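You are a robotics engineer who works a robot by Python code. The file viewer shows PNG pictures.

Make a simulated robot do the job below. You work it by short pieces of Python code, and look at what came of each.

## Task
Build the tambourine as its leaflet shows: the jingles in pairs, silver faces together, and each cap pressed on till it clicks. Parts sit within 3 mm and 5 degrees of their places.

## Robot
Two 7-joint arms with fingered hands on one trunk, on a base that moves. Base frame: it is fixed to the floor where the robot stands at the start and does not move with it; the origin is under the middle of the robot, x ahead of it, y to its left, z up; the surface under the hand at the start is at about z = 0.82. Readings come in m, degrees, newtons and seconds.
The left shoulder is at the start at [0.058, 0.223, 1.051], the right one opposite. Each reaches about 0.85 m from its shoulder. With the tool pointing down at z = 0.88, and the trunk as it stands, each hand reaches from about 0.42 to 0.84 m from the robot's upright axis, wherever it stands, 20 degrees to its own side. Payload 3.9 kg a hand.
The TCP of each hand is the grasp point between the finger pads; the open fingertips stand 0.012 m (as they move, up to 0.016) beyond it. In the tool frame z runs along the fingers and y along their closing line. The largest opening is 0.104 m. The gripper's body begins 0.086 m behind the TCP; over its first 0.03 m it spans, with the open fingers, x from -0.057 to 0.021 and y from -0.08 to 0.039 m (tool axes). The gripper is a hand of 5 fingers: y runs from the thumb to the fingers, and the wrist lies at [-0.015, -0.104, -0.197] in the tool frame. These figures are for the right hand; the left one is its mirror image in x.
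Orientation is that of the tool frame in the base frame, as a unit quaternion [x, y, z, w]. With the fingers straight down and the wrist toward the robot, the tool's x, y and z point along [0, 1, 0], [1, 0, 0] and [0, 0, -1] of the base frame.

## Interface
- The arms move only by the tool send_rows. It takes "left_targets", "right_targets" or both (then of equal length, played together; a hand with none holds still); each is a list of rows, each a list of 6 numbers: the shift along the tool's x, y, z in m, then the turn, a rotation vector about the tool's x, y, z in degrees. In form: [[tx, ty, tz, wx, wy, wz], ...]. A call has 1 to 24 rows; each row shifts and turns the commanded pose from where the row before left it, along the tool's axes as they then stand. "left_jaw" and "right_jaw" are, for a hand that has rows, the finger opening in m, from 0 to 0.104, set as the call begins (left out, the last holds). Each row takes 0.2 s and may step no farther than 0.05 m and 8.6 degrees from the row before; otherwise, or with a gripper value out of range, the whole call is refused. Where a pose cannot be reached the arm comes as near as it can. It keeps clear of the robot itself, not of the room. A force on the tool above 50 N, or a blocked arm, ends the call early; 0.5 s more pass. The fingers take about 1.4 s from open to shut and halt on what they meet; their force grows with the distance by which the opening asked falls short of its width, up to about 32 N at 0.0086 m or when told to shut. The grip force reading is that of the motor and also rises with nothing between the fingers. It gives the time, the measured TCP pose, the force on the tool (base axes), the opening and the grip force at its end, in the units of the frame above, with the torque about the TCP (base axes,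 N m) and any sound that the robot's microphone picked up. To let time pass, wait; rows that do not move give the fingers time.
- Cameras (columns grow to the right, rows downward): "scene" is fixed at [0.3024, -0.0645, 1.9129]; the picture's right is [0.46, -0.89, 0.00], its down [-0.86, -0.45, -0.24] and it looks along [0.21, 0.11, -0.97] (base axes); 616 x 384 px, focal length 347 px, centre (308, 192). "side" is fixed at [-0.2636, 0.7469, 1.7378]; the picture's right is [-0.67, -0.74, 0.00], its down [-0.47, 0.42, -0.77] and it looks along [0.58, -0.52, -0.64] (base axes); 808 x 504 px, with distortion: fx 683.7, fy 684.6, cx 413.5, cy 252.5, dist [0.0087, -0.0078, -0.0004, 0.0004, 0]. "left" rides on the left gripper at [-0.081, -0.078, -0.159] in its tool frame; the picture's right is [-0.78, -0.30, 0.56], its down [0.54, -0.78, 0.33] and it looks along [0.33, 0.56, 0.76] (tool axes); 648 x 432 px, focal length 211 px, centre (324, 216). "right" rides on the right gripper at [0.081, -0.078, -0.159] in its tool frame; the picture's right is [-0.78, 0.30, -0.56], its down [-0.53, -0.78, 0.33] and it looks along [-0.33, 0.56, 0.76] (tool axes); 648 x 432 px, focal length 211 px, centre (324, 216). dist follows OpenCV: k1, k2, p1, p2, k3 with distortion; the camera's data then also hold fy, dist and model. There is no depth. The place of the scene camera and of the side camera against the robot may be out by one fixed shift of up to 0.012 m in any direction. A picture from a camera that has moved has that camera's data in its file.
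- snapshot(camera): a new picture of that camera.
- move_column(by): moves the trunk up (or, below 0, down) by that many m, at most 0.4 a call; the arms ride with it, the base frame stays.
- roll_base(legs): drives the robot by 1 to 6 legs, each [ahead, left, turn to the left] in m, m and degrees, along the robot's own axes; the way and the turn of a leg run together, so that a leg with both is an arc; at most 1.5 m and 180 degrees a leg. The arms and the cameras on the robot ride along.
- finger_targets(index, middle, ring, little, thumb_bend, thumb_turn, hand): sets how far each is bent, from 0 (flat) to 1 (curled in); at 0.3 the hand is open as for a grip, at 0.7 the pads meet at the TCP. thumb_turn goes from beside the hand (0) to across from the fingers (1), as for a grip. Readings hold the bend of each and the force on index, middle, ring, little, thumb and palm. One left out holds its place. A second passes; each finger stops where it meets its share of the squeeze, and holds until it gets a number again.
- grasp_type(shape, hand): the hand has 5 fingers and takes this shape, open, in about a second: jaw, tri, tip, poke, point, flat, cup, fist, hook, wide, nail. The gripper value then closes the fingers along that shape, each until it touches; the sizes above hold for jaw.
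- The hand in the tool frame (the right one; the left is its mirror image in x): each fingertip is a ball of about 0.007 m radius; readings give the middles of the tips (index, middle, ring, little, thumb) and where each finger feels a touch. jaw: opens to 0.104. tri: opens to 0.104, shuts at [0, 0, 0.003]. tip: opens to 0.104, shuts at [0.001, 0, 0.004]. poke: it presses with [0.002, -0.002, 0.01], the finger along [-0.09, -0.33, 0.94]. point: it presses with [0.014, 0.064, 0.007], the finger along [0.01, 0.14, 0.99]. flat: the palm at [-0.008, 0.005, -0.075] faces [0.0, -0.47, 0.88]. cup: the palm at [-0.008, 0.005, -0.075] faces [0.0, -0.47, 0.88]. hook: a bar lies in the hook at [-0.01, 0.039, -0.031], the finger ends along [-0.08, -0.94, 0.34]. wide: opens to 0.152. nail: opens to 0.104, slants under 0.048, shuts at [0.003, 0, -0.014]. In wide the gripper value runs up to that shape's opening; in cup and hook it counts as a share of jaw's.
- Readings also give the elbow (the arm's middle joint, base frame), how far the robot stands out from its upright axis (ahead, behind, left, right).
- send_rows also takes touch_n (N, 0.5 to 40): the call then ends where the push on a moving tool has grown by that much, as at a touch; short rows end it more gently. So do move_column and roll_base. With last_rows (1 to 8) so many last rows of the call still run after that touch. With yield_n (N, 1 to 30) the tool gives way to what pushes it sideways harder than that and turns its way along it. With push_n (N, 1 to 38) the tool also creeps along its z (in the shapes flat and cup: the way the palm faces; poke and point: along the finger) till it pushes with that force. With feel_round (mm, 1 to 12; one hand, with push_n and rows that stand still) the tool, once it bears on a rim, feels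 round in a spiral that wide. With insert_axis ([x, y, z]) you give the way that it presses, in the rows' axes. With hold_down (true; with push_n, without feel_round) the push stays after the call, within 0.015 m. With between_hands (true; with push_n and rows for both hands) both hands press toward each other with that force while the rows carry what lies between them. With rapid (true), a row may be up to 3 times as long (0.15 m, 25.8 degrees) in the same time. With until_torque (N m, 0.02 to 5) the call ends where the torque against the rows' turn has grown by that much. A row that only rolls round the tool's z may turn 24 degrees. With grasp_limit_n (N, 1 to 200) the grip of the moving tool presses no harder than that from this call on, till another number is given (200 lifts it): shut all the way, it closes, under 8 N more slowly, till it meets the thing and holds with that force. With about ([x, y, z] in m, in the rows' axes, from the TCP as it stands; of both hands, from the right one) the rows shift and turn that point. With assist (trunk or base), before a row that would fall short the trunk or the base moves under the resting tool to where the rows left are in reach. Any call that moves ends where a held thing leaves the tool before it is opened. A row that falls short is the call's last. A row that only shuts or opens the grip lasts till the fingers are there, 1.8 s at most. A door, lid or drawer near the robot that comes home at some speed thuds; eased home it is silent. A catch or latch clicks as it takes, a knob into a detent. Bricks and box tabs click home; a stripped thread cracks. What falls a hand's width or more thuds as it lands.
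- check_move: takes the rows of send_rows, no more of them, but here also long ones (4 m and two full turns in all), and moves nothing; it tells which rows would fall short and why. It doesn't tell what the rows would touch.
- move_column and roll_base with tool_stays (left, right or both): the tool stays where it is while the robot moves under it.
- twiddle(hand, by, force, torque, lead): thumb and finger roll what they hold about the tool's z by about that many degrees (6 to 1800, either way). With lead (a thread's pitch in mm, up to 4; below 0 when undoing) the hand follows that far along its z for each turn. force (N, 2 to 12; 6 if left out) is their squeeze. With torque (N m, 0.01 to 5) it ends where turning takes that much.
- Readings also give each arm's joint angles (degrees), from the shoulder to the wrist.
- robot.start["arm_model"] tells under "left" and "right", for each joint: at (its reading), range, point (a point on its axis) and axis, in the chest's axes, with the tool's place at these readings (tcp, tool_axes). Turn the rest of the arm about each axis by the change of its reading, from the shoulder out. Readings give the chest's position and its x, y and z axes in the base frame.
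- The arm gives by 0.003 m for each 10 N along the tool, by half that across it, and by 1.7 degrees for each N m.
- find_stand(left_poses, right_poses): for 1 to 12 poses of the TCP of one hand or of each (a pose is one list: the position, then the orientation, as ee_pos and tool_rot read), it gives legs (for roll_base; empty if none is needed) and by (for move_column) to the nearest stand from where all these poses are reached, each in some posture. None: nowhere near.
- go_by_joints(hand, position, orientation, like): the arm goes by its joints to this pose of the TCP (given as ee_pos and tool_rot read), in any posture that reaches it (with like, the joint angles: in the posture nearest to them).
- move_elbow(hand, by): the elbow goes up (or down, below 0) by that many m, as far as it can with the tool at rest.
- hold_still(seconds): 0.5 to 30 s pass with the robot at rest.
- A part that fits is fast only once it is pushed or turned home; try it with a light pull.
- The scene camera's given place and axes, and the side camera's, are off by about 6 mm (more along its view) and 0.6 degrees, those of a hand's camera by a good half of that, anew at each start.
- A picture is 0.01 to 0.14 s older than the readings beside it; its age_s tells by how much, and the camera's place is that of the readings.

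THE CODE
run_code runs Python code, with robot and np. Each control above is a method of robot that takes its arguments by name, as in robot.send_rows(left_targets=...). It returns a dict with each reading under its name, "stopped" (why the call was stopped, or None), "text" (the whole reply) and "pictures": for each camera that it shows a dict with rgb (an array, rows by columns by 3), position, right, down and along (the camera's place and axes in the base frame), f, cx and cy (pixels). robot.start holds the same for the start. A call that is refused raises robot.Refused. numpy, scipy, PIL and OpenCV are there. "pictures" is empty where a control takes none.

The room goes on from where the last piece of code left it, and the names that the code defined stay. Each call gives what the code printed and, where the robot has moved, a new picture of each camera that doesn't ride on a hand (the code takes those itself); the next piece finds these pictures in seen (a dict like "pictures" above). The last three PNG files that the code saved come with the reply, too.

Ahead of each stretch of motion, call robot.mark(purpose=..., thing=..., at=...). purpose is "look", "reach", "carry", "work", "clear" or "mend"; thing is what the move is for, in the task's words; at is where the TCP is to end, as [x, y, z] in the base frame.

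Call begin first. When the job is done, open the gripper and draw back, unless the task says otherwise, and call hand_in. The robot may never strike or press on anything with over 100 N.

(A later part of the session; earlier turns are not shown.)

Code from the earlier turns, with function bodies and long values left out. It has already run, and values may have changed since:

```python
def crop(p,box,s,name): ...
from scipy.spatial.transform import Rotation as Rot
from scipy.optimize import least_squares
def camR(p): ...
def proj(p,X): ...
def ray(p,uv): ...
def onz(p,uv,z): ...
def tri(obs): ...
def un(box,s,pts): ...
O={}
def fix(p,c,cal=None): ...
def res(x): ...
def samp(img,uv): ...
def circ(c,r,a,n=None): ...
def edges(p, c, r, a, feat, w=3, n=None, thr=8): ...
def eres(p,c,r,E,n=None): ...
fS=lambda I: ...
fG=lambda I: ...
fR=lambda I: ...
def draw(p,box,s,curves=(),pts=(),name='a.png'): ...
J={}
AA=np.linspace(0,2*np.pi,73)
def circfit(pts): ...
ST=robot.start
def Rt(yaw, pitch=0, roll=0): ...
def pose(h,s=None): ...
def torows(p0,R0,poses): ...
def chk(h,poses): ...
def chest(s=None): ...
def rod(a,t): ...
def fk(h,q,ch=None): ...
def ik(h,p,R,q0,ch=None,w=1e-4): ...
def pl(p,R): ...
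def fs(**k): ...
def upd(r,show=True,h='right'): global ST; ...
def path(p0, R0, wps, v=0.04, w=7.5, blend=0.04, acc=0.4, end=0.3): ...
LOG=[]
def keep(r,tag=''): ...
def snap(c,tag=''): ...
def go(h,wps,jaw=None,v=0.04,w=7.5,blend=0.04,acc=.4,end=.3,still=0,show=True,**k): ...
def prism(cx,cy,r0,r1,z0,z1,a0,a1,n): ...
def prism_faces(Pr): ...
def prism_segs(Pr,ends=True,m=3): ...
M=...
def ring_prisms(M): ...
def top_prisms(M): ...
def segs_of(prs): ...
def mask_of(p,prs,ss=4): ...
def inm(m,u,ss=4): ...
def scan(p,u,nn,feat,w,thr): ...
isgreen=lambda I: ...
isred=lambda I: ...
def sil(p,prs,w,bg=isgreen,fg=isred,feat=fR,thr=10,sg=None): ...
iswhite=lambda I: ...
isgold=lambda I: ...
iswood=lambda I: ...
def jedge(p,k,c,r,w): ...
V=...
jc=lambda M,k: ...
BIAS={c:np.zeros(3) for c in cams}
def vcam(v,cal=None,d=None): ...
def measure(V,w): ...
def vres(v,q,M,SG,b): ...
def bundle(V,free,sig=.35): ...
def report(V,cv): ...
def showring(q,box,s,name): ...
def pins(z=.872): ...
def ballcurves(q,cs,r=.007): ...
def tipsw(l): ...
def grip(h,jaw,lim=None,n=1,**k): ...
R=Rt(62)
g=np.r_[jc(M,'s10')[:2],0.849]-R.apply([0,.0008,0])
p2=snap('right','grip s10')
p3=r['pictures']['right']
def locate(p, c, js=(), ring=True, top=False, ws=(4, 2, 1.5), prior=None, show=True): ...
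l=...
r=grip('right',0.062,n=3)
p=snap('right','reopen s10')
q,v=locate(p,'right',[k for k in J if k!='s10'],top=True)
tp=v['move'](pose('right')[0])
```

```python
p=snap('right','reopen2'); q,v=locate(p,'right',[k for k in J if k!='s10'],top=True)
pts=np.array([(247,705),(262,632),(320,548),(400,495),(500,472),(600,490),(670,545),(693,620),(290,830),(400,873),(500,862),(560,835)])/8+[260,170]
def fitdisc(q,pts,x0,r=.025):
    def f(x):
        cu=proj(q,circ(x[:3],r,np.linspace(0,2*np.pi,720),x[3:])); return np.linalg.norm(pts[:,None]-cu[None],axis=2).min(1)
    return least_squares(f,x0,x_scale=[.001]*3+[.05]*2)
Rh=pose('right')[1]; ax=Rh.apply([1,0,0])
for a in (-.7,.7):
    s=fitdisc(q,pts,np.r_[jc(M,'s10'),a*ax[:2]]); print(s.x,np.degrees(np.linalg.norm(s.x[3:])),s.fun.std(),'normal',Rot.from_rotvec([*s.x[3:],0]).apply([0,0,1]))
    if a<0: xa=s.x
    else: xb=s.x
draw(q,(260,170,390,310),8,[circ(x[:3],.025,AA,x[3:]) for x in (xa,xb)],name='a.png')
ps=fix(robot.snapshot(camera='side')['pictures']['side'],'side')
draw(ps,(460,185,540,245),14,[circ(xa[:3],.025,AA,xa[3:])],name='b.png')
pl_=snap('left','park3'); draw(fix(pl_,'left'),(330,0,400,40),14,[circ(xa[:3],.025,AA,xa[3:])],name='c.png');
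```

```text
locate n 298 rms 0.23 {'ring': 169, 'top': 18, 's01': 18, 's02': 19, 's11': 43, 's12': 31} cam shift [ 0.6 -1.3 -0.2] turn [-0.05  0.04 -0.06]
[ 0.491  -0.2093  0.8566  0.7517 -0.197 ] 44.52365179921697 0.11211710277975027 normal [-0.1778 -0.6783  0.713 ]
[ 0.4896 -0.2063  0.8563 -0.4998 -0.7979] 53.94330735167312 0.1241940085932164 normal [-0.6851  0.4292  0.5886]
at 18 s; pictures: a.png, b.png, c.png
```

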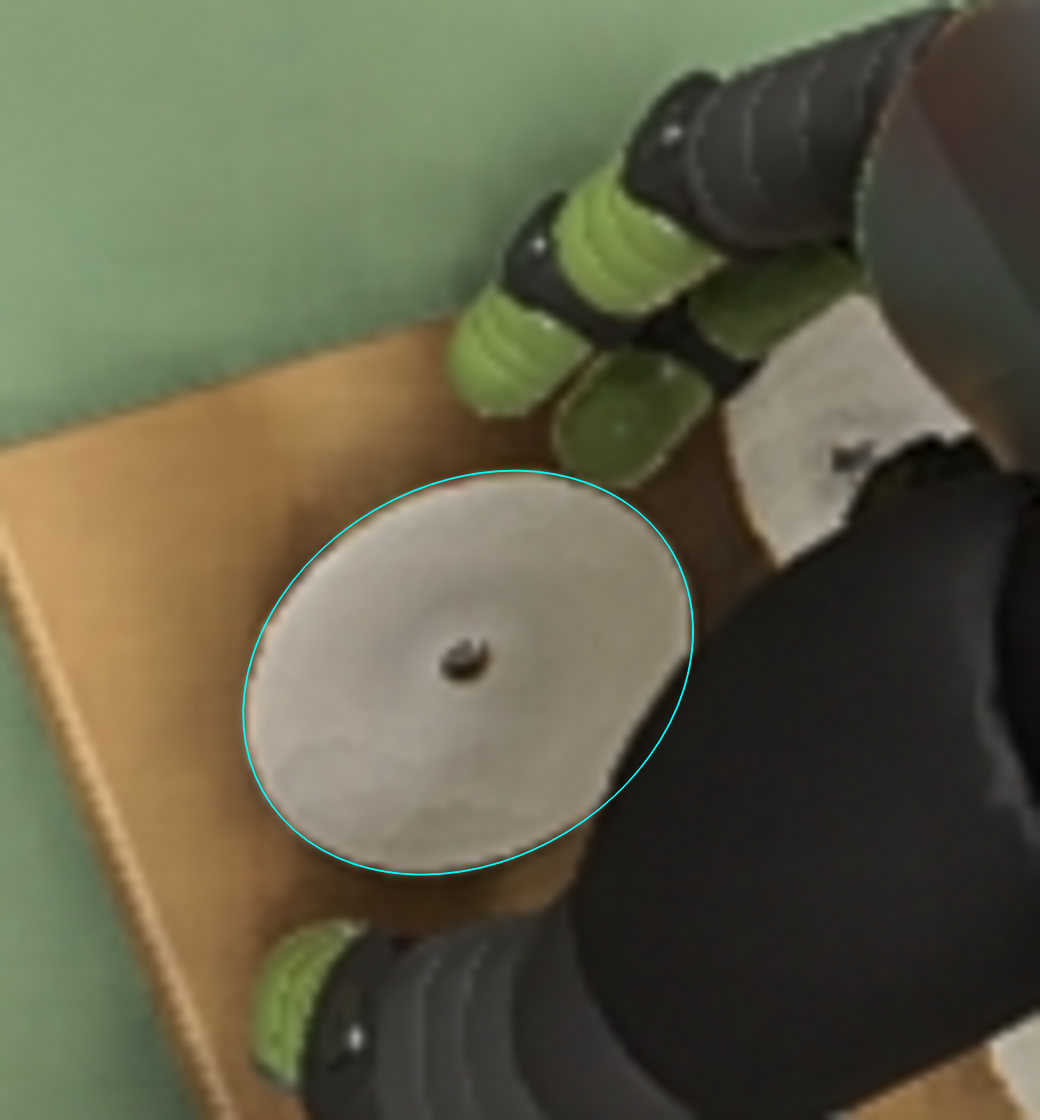

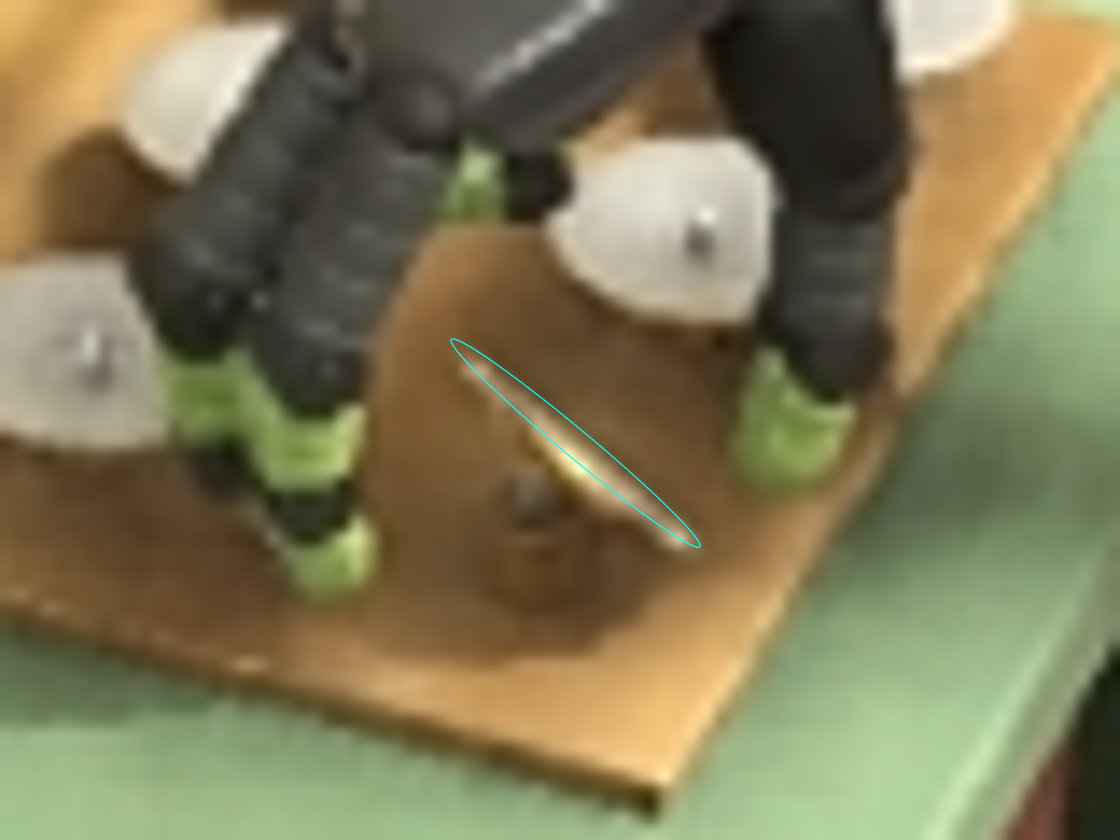

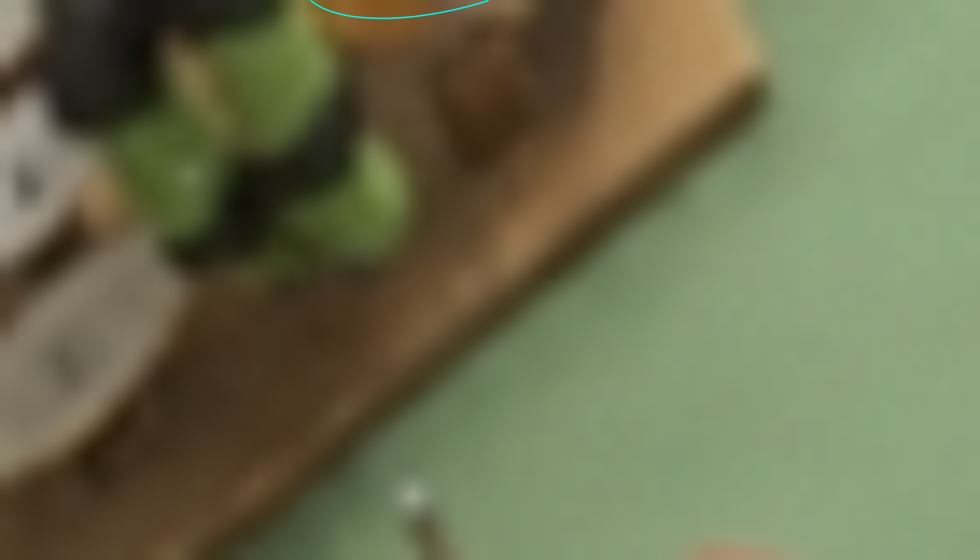

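```python
def truepose(h,v): 
    p,R=pose(h); return v['move'](p),v['dR']*R
def shift(h,d,**k):
    p,R=pose(h); return go(h,[(p+np.array(d),R)],**k)
R=pose('right')[1]; tp,_=truepose('right',v)
want=np.r_[jc(M,'s10')[:2],0.892]-R.apply([0,.001,0])
shift('right',want-tp,v=.02)
grip('right',0.012,n=1); print(ST['right_fingertips'])
p=snap('right','above cocked'); q,v=locate(p,'right',[k for k in J if k!='s10'],top=True); tp,tR=truepose('right',v)
print(tp,tR.inv().apply(jc(M,'s10')-tp)*1000)
draw(q,(230,170,360,310),8,[circ(xa[:3],.025,AA,xa[3:])]+ballcurves(q,tp+tR.apply(np.array(ST['right_fingertips'])[[0,1,4]])),name='a.png');
```

```text
t 19.0 stop None pos [ 0.4935 -0.2007  0.8912] F [0.2, 0.3, -0.2] w 0.0639 g 0.2 ff [0.0, 0.1, 0.1, 0.0, 0.0, 0.0] q [69.1, 52.5, -41.6, 107.0, 88.9, -81.4, -16.2]
   rows 5 off mm [ 1.2  2.7 -1. ] deg [0. 0. 0.]
t 20.7 stop None pos [ 0.4936 -0.2008  0.891 ] F [0.1, 0.3, -0.3] w 0.014 g 0.1 ff [0.1, 0.0, 0.0, 0.1, 0.1, 0.0] q [69.1, 52.6, -41.6, 107.0, 88.9, -81.3, -16.2]
[[0.0076, 0.0097, 0.0038], [-0.0087, 0.0113, 0.003], [-0.0247, -0.0069, -0.0565], [-0.0362, -0.0072, -0.0639], [0.0007, -0.0101, 0.0019]]
locate n 414 rms 0.24 {'ring': 209, 'g11': 9, 'g12': 22, 's01': 31, 's02': 46, 's11': 60, 's12': 37} cam shift [ 1.2 -0.   0.3] turn [ 0.02  0.08 -0.03]
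[ 0.4946 -0.2008  0.8911] [-0.3334 -3.4115 40.4046]
at 21 s; pictures: scene, side, a.png
```

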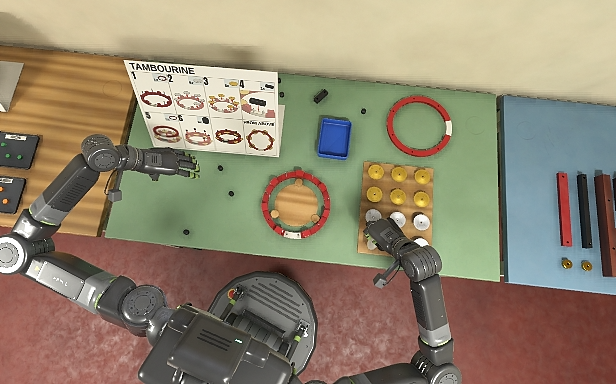

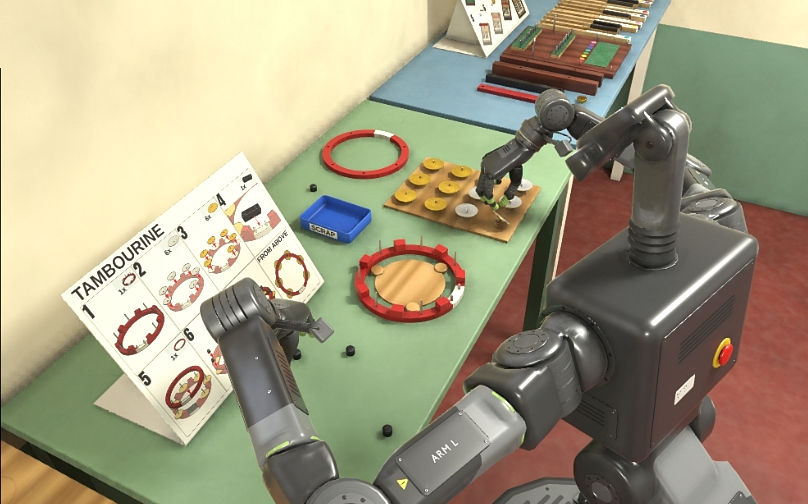

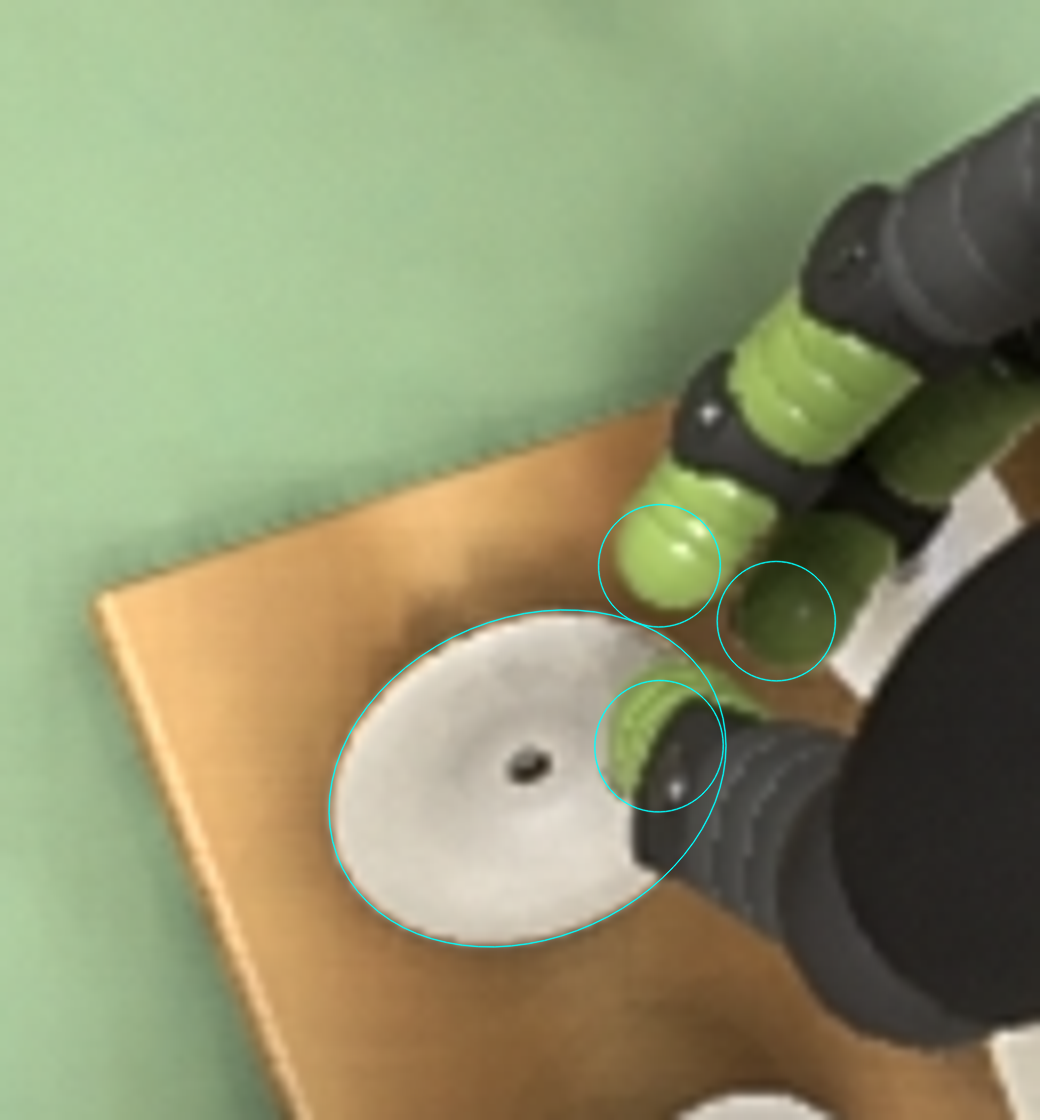

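```python
R=pose('right')[1]
shift('right',np.array([0,0,-.022])+R.apply([0,-.0015,0]),v=.004,touch_n=2.5)
p=snap('right','pressing'); q,v=locate(p,'right',[k for k in J if k!='s10'],top=True); tp,tR=truepose('right',v)
print(tp,tR.inv().apply(jc(M,'s10')-tp)*1000)
draw(q,(245,170,375,310),8,[circ(jc(M,'s10'),.025,AA)],name='a.png');
```

```text
t 22.7 stop None pos [ 0.4917 -0.2034  0.869 ] F [-0.4, -0.1, 0.9] w 0.0128 g 0.0 ff [0.0, 0.0, 0.1, 0.1, 0.0, 0.0] q [66.9, 53.9, -43.2, 107.5, 88.2, -78.1, -17.5]
   rows 8 off mm [-1.2 -1.3 -0. ] deg [0. 0. 0.]
locate n 378 rms 0.2 {'ring': 198, 's00': 8, 's01': 33, 's02': 45, 's11': 60, 's12': 34} cam shift [ 1.3 -0.8 -0.6] turn [-0.04  0.18 -0.01]
[ 0.4925 -0.2043  0.8681] [-0.5841  0.633  17.3131]
at 23 s; pictures: scene, side, a.png
```

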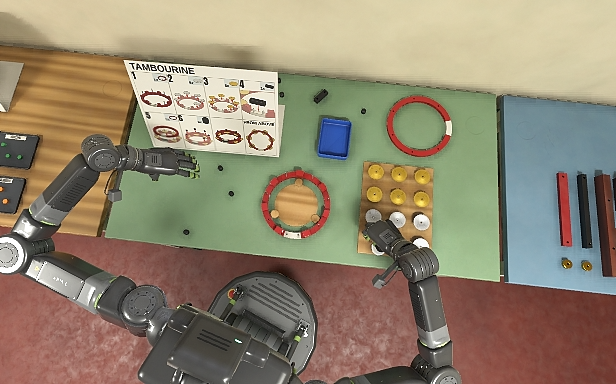

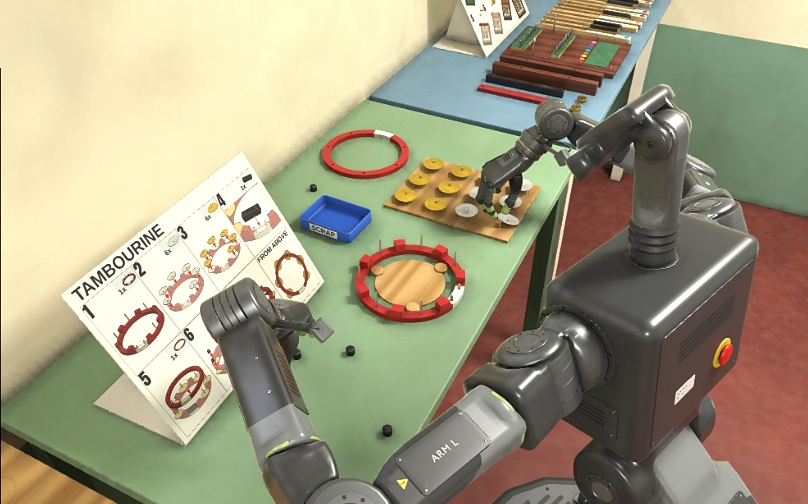

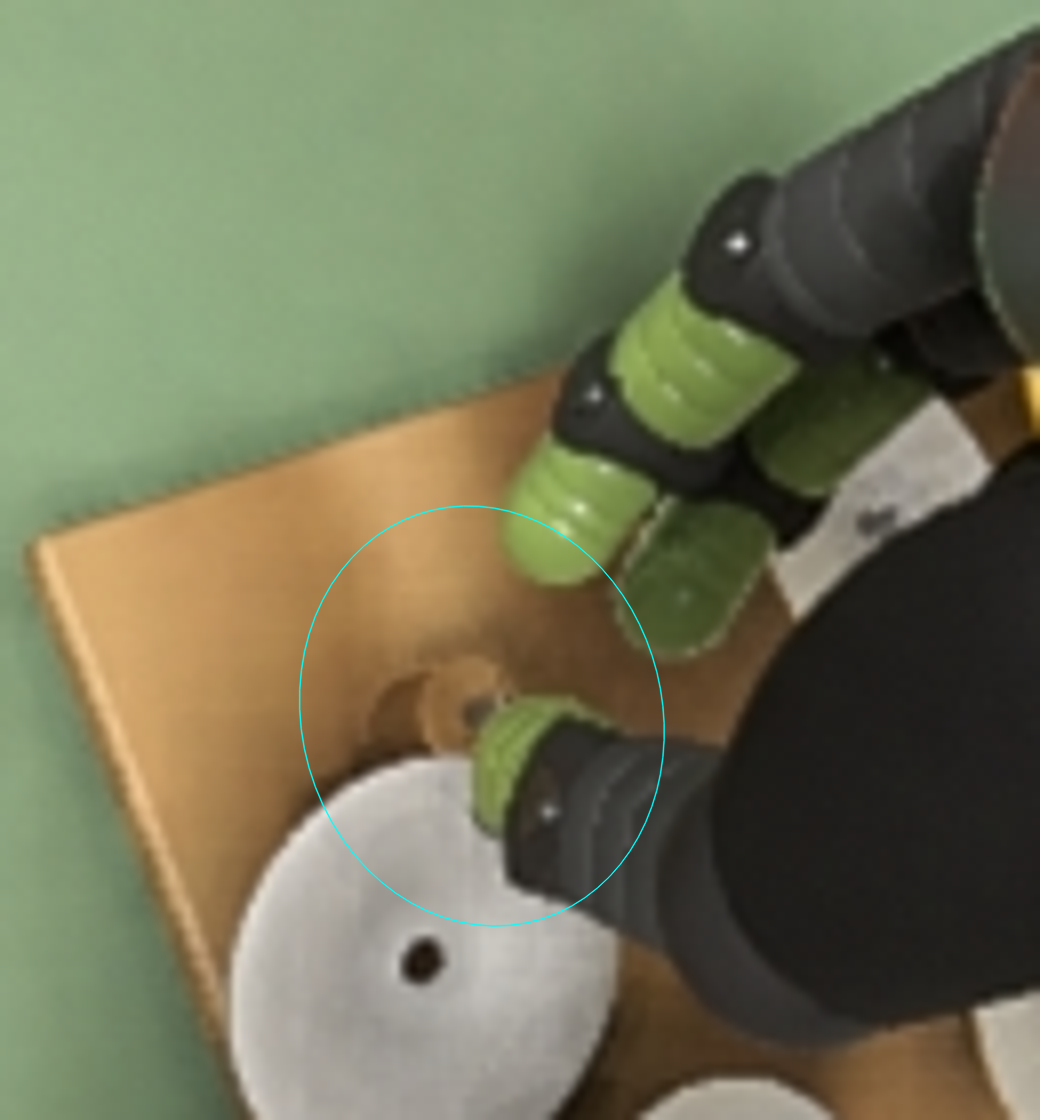

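```python
p=snap('right','fallen'); q,v=locate(p,'right',[k for k in J if k!='s10'],top=True)
def fitjingle(qs,x0,kind='s',ws=(5,3,1.5),tilt=True,r=.025,bg=None,prior=None):
    x=np.array(x0,float); A3=np.linspace(0,2*np.pi,120,endpoint=False)
    for w in ws:
        Es=[]
        for q in qs:
            a,e,n=edges(q,x[:3],r,A3,fS if kind=='s' else fG,w,n=x[3:]); I=samp(q['rgb'],e-1.7*n)
            ok=((I.min(1)>70)&(I.max(1)<I.min(1)*1.35)) if kind=='s' else isgold(I)
            if bg: ok&=bg(samp(q['rgb'],e+2.2*n))
            Es.append((a[ok],e[ok],n[ok]))
        pr=prior if prior is not None else np.array([.02,.02,.02,1,1] if tilt else [.02,.02,.02,1e-4,1e-4])
        def f(x):
            e=np.concatenate([eres(q,x[:3],r,E,x[3:])+(.16 if kind=='s' else 0) for q,E in zip(qs,Es)])/.3
            return np.r_[np.sign(e)*np.sqrt(2*(np.sqrt(1+e*e)-1))*.6,(x-x0)/pr]
        s=least_squares(f,x,x_scale=[.001]*3+[.02]*2); x=s.x
    sd=np.sqrt(np.diag(np.linalg.inv(s.jac.T@s.jac)))
    print('jingle',x[:3],'tilt',np.round(np.degrees(x[3:]),1),'n',[len(E[0]) for E in Es],'rms',np.round(np.std(s.fun[:-5])/2,2),'sd',np.round(sd[:3]*1000,1),np.round(np.degrees(sd[3:]),1))
    return x
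c0=onz(q,np.array([423,985])/8+[245,170],0.838); print(c0)
ps=fix(seen['side'],'side')
x=fitjingle([q],np.r_[c0,0,0],bg=iswood)
draw(q,(245,215,375,355),8,[circ(x[:3],.025,AA,x[3:])],name='a.png'); draw(ps,(460,185,540,245),14,[circ(x[:3],.025,AA,x[3:])],name='b.png');
print('post top/bottom',onz(q,np.array([470,705])/8+[245,170],0.844))
```

```text
locate n 380 rms 0.21 {'ring': 200, 's00': 8, 's01': 33, 's02': 45, 's11': 60, 's12': 34} cam shift [ 1.3 -0.7 -0.6] turn [-0.04  0.18 -0.01]
[ 0.4882 -0.2345  0.838 ]
jingle [ 0.49   -0.233   0.8381] tilt [15.5 -3.8] n [84] rms 0.12 sd [0.5 0.1 1.2] [1.  0.7]
post top/bottom [ 0.4938 -0.2026  0.844 ]
at 23 s; pictures: a.png, b.png
```

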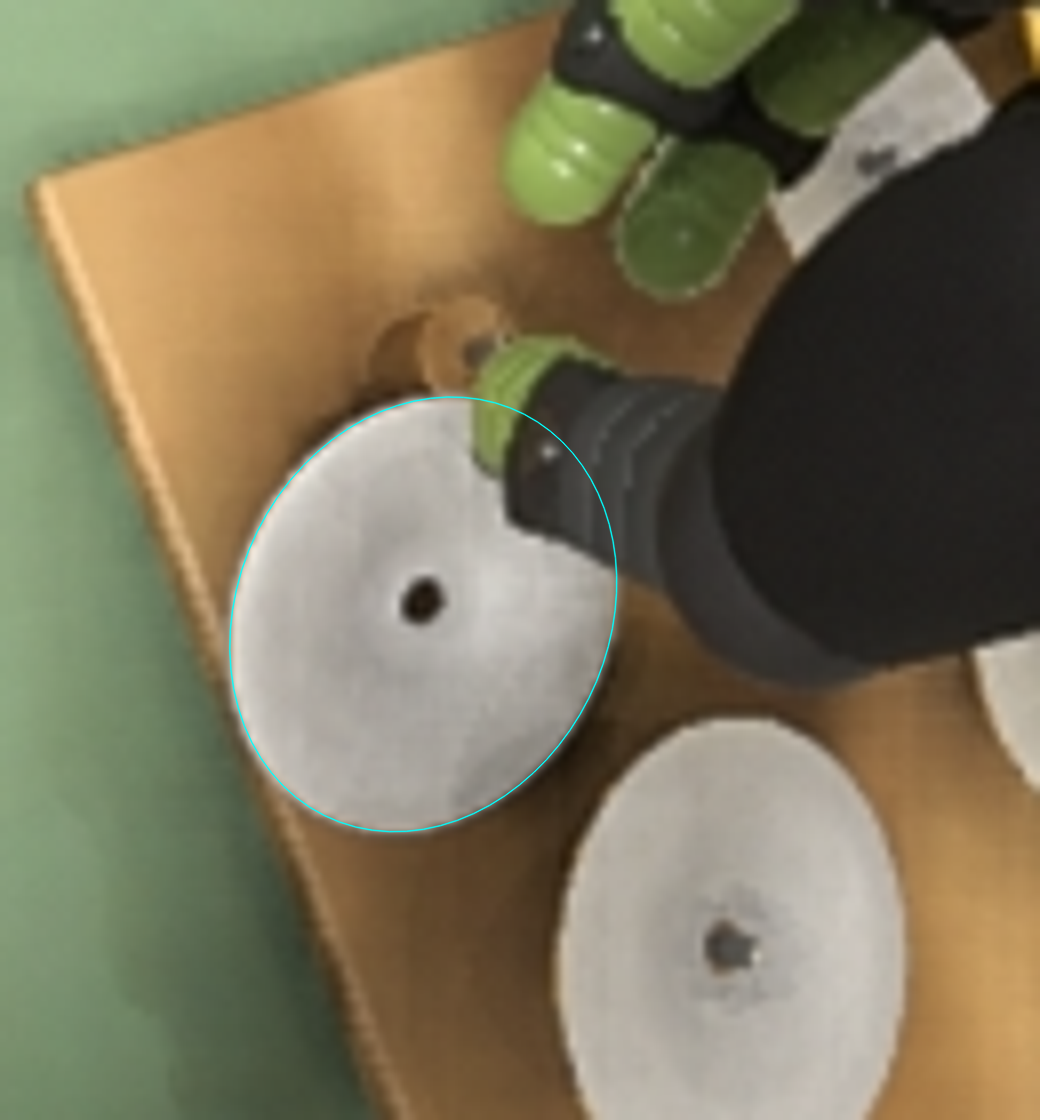

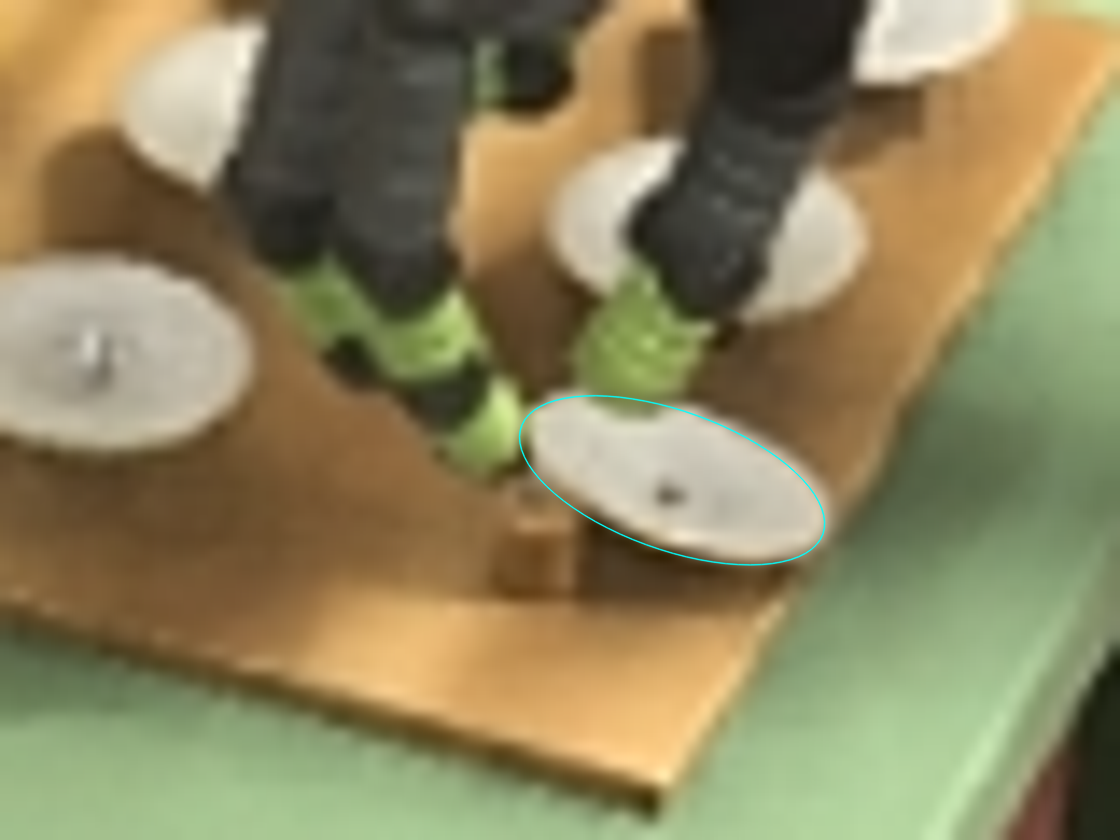

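```python
FALLEN=x
R=Rt(62); spot=np.array([0.512,-0.172])
robot.mark(purpose='look',thing='height of the jingle tray',at=[0.512,-0.172,0.84])
go('right',[(np.r_[0.502,-0.186,0.870],R),(np.r_[spot,0.850],R)],v=.015)
r=go('right',[(np.r_[spot,0.832],R)],v=.002,touch_n=2.5); print(r['text'][:200]); print(r['right_fingertips'])
p=snap('right','touch tray'); q,v=locate(p,'right',[k for k in J if k!='s10'],top=True); tp,tR=truepose('right',v)
print(tp,'tips z',(tp+tR.apply(np.array(ST['right_fingertips'])))[[0,1,4],2])
# tray top from its corners
o1=[(vcam(V[0]),O['scene']),(vcam(V[1]),O['side']),(vcam(V[2]),O['left']),(vcam(V[3]),O['right'])]
for k in ('t0','t1','t3'): print(k,tri([(a,b[k]) for a,b in o1 if k in b])[0])
crop(p,(200,140,420,340),5,'a.png')
```

```text
t 24.2 stop None pos [ 0.5142 -0.1715  0.8499] F [0.1, 0.0, -0.1] w 0.0128 g 0.0 ff [0.1, 0.0, 0.0, 0.0, 0.1, 0.0] q [67.4, 47.6, -46.2, 103.6, 83.3, -76.7, -16.6]
   rows 6 off mm [ 2.2  0.5 -0.1] deg [-0.11  0.03 -0.13]
t 26.5 stop stopped in row 9 (right hand): the force on the tool changed by as much as was asked; the commanded pose now lies on the row's line, as far along as the tool got pos [ 0.5117 -0.172   0.841 ] F [-1.2, -0.4, 0.5] w 0.0129 g 0.0 ff [0.0, 0.1, 0.1, 0.1, 0.4, 0.0] q [66.2, 47.9, -46.4, 103.9, 82.6, -75.7, -17.0]
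   rows 12 off mm [-0.3  0.   9. ] deg [-0.11  0.03 -0.13]
clock: 26.5
left_ee_pos: [0.3796, 0.3934, 0.941]
left_tool_rot: [0.954, 0.301, 0.001, 0.002]
left_ft_force: [0.2, 0.5, -0.8]
left_ft_torque: [0.0, 0.0, -0.03]
left_gripper_width: 0.1038
left_grasp_for
[[0.0083, 0.0131, 0.003], [-0.0089, 0.0129, 0.0035], [-0.0245, -0.0065, -0.0544], [-0.0359, -0.0078, -0.0621], [0.0005, -0.0141, 0.0035]]
locate n 333 rms 0.25 {'ring': 175, 'top': 12, 'g12': 9, 's00': 8, 's01': 52, 's02': 30, 's11': 47} cam shift [ 0.8 -0.2  1.6] turn [-0.08  0.14  0.  ]
[ 0.5121 -0.1724  0.8423] tips z [0.8393 0.8387 0.8389]
t0 [ 0.7222 -0.0727  0.8297]
t1 [ 0.8063 -0.2874  0.8299]
t3 [ 0.4448 -0.1812  0.8304]
at 27 s; pictures: scene, side, a.png
```

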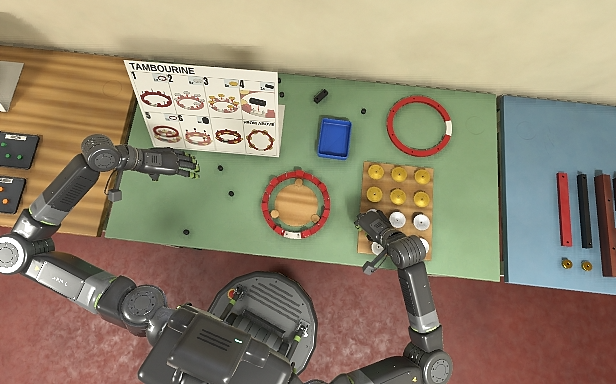

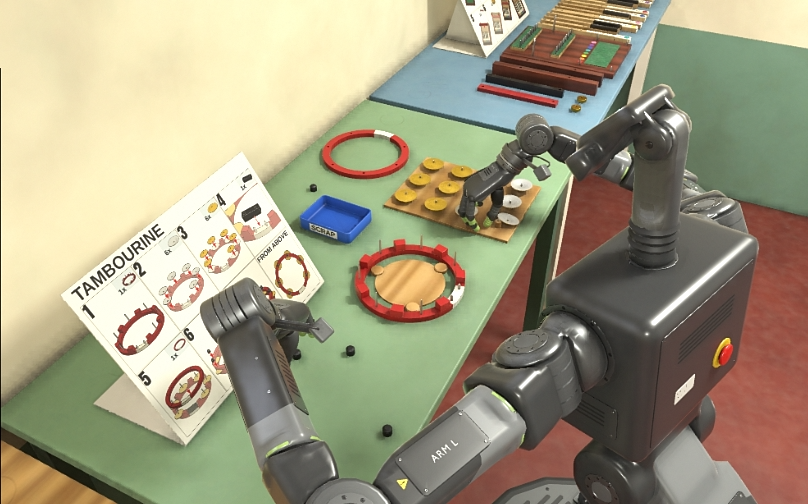

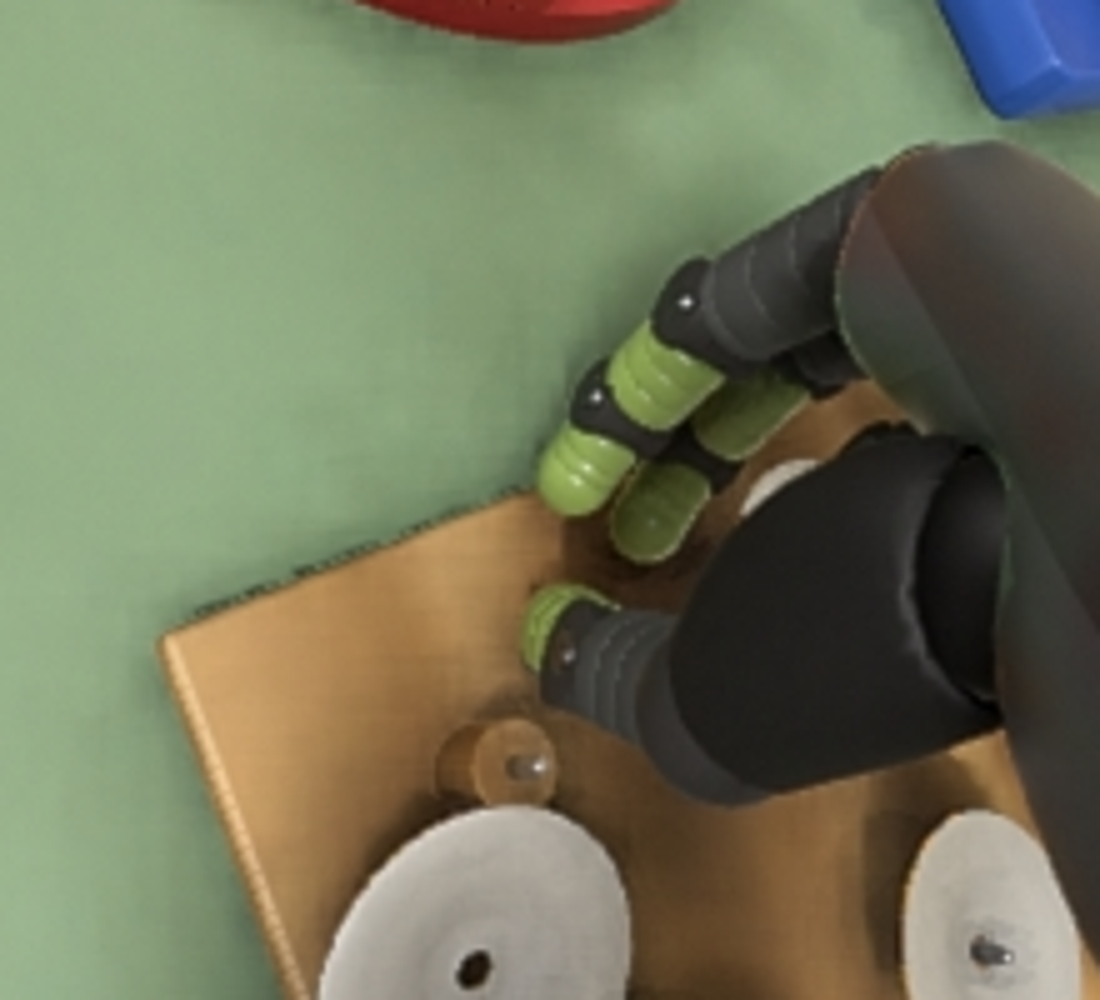

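```python
DS=np.r_[[.001]*3,[np.radians(.12)]*3]
for l in LOG:
    if l['tag'] in ('pre s10','at s10','above cocked','touch tray','pressing'):
        q,v=locate(l['p'],'right',[k for k in J if k!='s10'],top=True,show=False); V.append(v)
for w in (2,1.5):
    measure(V,w); cv=bundle(V,list(M))
report(V,cv)
ON=[k for k in J if k!='s10']
def see(tag,h='right',js=None,**k):
    p=snap(h,tag); q,v=locate(p,h,ON if js is None else js,top=k.pop('top',True),**k); tp,tR=truepose(h,v); LOG[-1]['v']=v
    return q,tp,tR
GZ=0.0038
def gpos(k,R,off=(0,.0008,GZ)): return jc(M,k)-[0,0,.0005]-R.apply(off)
R=Rt(64); g=gpos('s11',R); print(g)
robot.mark(purpose='reach',thing='silver-up jingle',at=g.tolist())
p0=pose('right')[0]
go('right',[(p0+[0,0,.045],R),(g+[0,0,.04],R),(g+[0,0,.02],R)],jaw=0.058,v=.025,blend=.025); print(ST['right_fingertips'])
q,tp,tR=see('pre s11'); print('to go',(g-tp)*1000)
draw(q,(245,170,375,310),8,[circ(jc(M,'s11'),.025,AA)],name='a.png');
```

```text
scene 1194 0.16 [0. 0. 0.] [0. 0. 0.]
side 973 0.18 [0. 0. 0.] [0. 0. 0.]
left 756 0.19 [-0.03  0.45  0.32] [ 0.04 -0.01  0.01]
right 969 0.19 [0.31 0.31 0.1 ] [ 0.04  0.08 -0.05]
left 407 0.23 [-0.19  0.14 -0.23] [ 0.    0.01 -0.02]
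right 628 0.2 [-0.37 -0.7  -0.24] [-0.02 -0.02  0.02]
right 402 0.21 [-0.34 -0.    0.77] [0.01 0.01 0.01]
right 296 0.18 [-0.14  1.13 -0.09] [-0.05  0.02 -0.  ]
right 411 0.2 [ 0.44 -0.44  0.16] [0.03 0.   0.04]
right 376 0.17 [-0.13  0.55  0.61] [-0.01 -0.06  0.01]
right 332 0.2 [ 0.62 -0.66 -1.11] [-0.03 -0.02 -0.05]
scene [10.6 -0.2 -4.9] [-0.08  0.22 -0.36] +- [2.6 2.5 2.6] [-0.01  0.03 -0.13]
side [  5.7 -11.2   5.7] [-0.25  0.53  0.24] +- [2.6 2.1 3. ] [ 0.01  0.05 -0.02]
left [-2.   5.2  0.8] [ 0.34 -0.05 -0.12] +- [1.5 1.3 1.8] [-0.19  0.31  0.03]
right [3.6 1.6 1.9] [-0.33  0.06 -0.25] +- [1.4 1.2 1.7] [-0.11  0.17  0.02]
{'cx': (0.4896, 0.9), 'cy': (0.0573, 0.9), 'th': (-2.7706, 2.2), 'z0': (0.8244, 2.2), 'hr': (0.0116, 0.1), 'hp': (0.0159, 0.1), 'ri': (0.0908, 0.2), 'ro': (0.1088, 0.2), 'pw': (0.1097, 1.0), 'tx': (0.9226, 1.3), 'ty': (-0.1843, 1.3), 'ht': (0.0111, 0.3), 'zs': (0.8506, 2.2), 'zg': (0.8433, 2.2), 'rj': (0.0249, 0.1)} -158.74409630825855
[ 0.519  -0.2748  0.8539]
t 28.8 stop None pos [ 0.5194 -0.2771  0.8716] F [0.6, -0.2, 0.4] w 0.0568 g 0.1 ff [0.1, 0.0, 0.1, 0.0, 0.1, 0.0] q [66.5, 56.3, -39.3, 95.1, 94.3, -82.1, -33.9]
   rows 9 off mm [ 0.4 -2.3 -2.3] deg [-0.03 -0.11  0.12]
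[[0.0093, 0.0355, 0.004], [-0.0093, 0.0354, 0.0047], [-0.0245, -0.0065, -0.0544], [-0.0359, -0.0078, -0.0621], [-0.0002, -0.0363, 0.0028]]
locate n 365 rms 0.2 {'ring': 118, 'top': 40, 'g00': 14, 'g10': 27, 's00': 35, 's01': 14, 's02': 21, 's11': 55, 's12': 41} cam shift [-1.1  1.   0.6] turn [ 0.01  0.06 -0.13]
to go [  0.7739   1.4828 -18.1617]
at 29 s; pictures: scene, side, a.png
```

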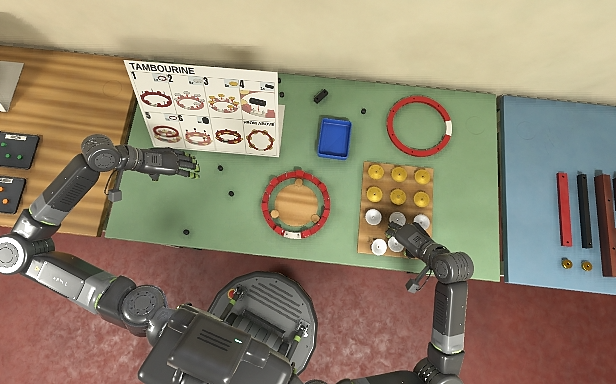

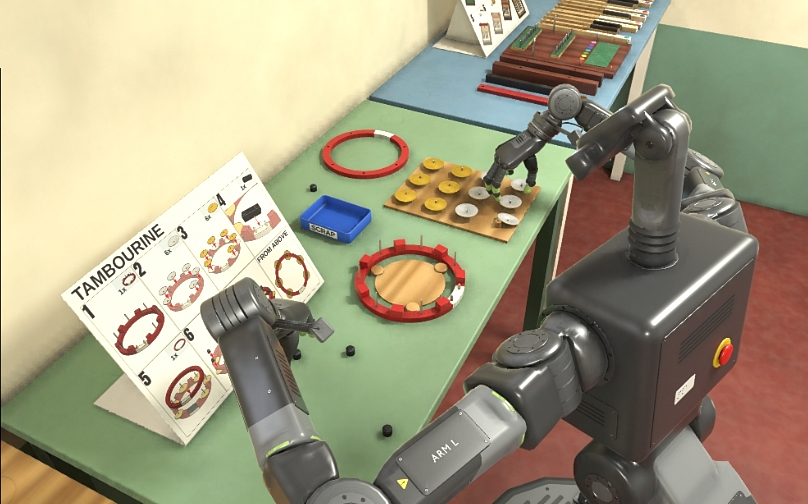

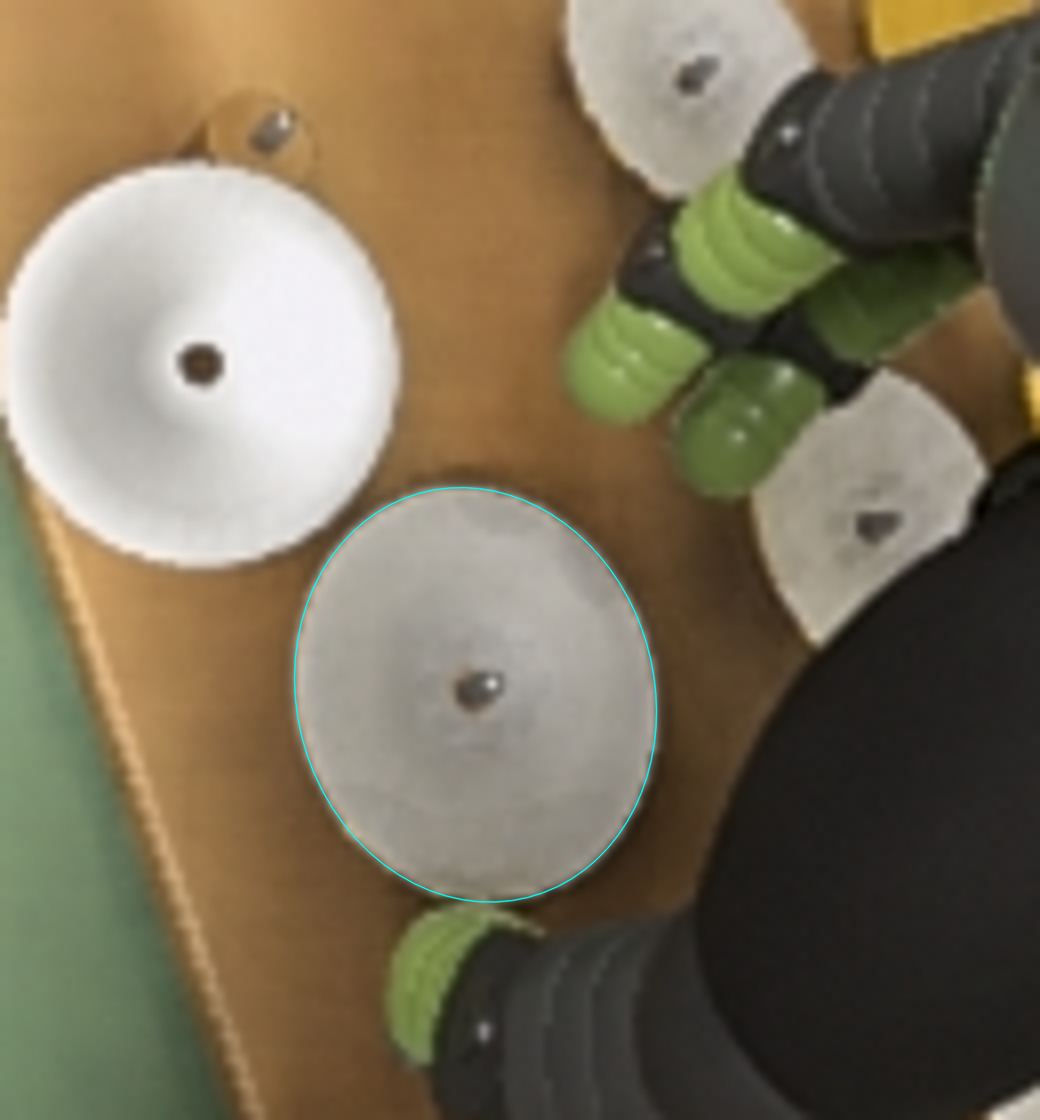

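```python
g=gpos('s11',R,(0,0,GZ))
shift('right',g-tp,v=.008)
q,tp,tR=see('at s11'); print('jingle in tool',tR.inv().apply(jc(M,'s11')-tp)*1000)
draw(q,(260,170,390,310),8,[circ(jc(M,'s11'),.025,AA)]+ballcurves(q,tp+tR.apply(np.array(ST['right_fingertips'])[[0,1,4]])),name='a.png');
```

```text
t 30.1 stop None pos [ 0.5207 -0.2737  0.8553] F [-1.0, 0.4, -0.6] w 0.0568 g 0.0 ff [0.0, 0.0, 0.1, 0.0, 0.1, 0.0] q [64.4, 56.2, -39.6, 95.2, 93.3, -80.1, -34.7]
   rows 5 off mm [0.2 1.2 1.9] deg [ 0.   -0.   -0.14]
locate n 349 rms 0.22 {'ring': 103, 'top': 53, 'g00': 15, 'g10': 30, 's00': 34, 's01': 12, 's02': 16, 's11': 47, 's12': 39} cam shift [-0.6 -0.4 -0.2] turn [-0.03 -0.03 -0.02]
jingle in tool [ 0.824  -0.2219  4.5189]
at 30 s; pictures: scene, side, a.png
```

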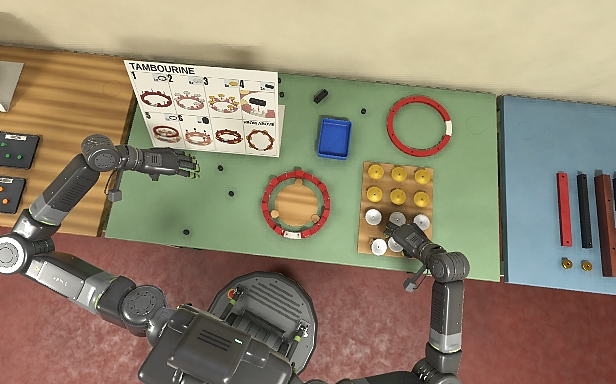

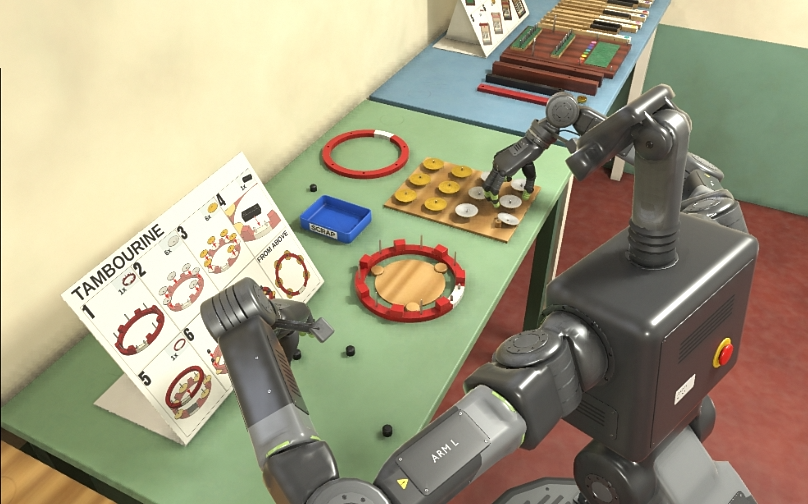

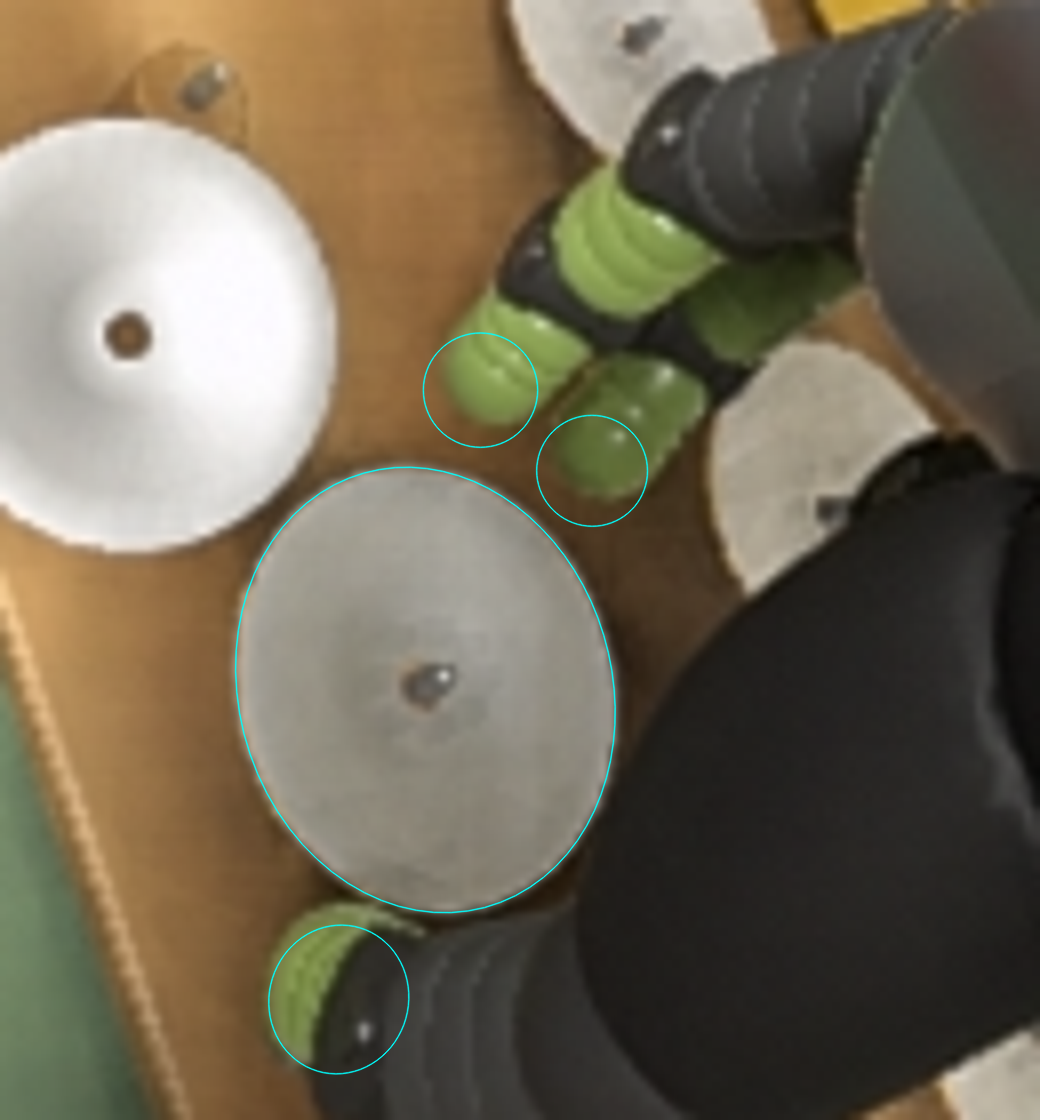

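```python
r=upd(robot.send_rows(right_targets=[[.0005,0,.0012,0,0,0]]+[[0.]*6]*4,right_jaw=0.043,grasp_limit_n=8)); print(r['right_fingertips']); print([(k,r[k]) for k in r if 'touch' in k])
q,tp,tR=see('grip s11',js=[k for k in ON if k!='s11'])
x=fitjingle([q],np.r_[jc(M,'s11'),0,0],bg=iswood); print('in tool',tR.inv().apply(x[:3]-tp)*1000)
draw(q,(260,170,390,310),8,[circ(x[:3],.025,AA,x[3:])]+ballcurves(q,tp+tR.apply(np.array(ST['right_fingertips'])[[0,1,4]])),name='a.png');
```

```text
t 31.5 stop None pos [ 0.5187 -0.2723  0.8539] F [0.2, -0.9, 0.7] w 0.0425 g 0.0 ff [0.1, 0.0, 0.0, 0.0, 0.1, 0.0] q [64.3, 56.2, -39.7, 95.4, 93.2, -80.0, -34.6]
[[0.0092, 0.0284, 0.004], [-0.0089, 0.0277, 0.0044], [-0.0239, -0.0072, -0.0553], [-0.0353, -0.0082, -0.0627], [-0.0004, -0.03, 0.003]]
[]
locate n 309 rms 0.22 {'ring': 106, 'top': 54, 'g00': 15, 'g10': 29, 's00': 34, 's01': 11, 's02': 16, 's12': 44} cam shift [-0.2 -0.1 -0.1] turn [ 0.01  0.03 -0.01]
jingle [ 0.5193 -0.2739  0.8523] tilt [11.1 -5.4] n [56] rms 0.11 sd [1.  0.6 1.8] [2.1 1.3]
in tool [-1.3735 -0.949   1.5065]
at 32 s; pictures: scene, side, a.png
```

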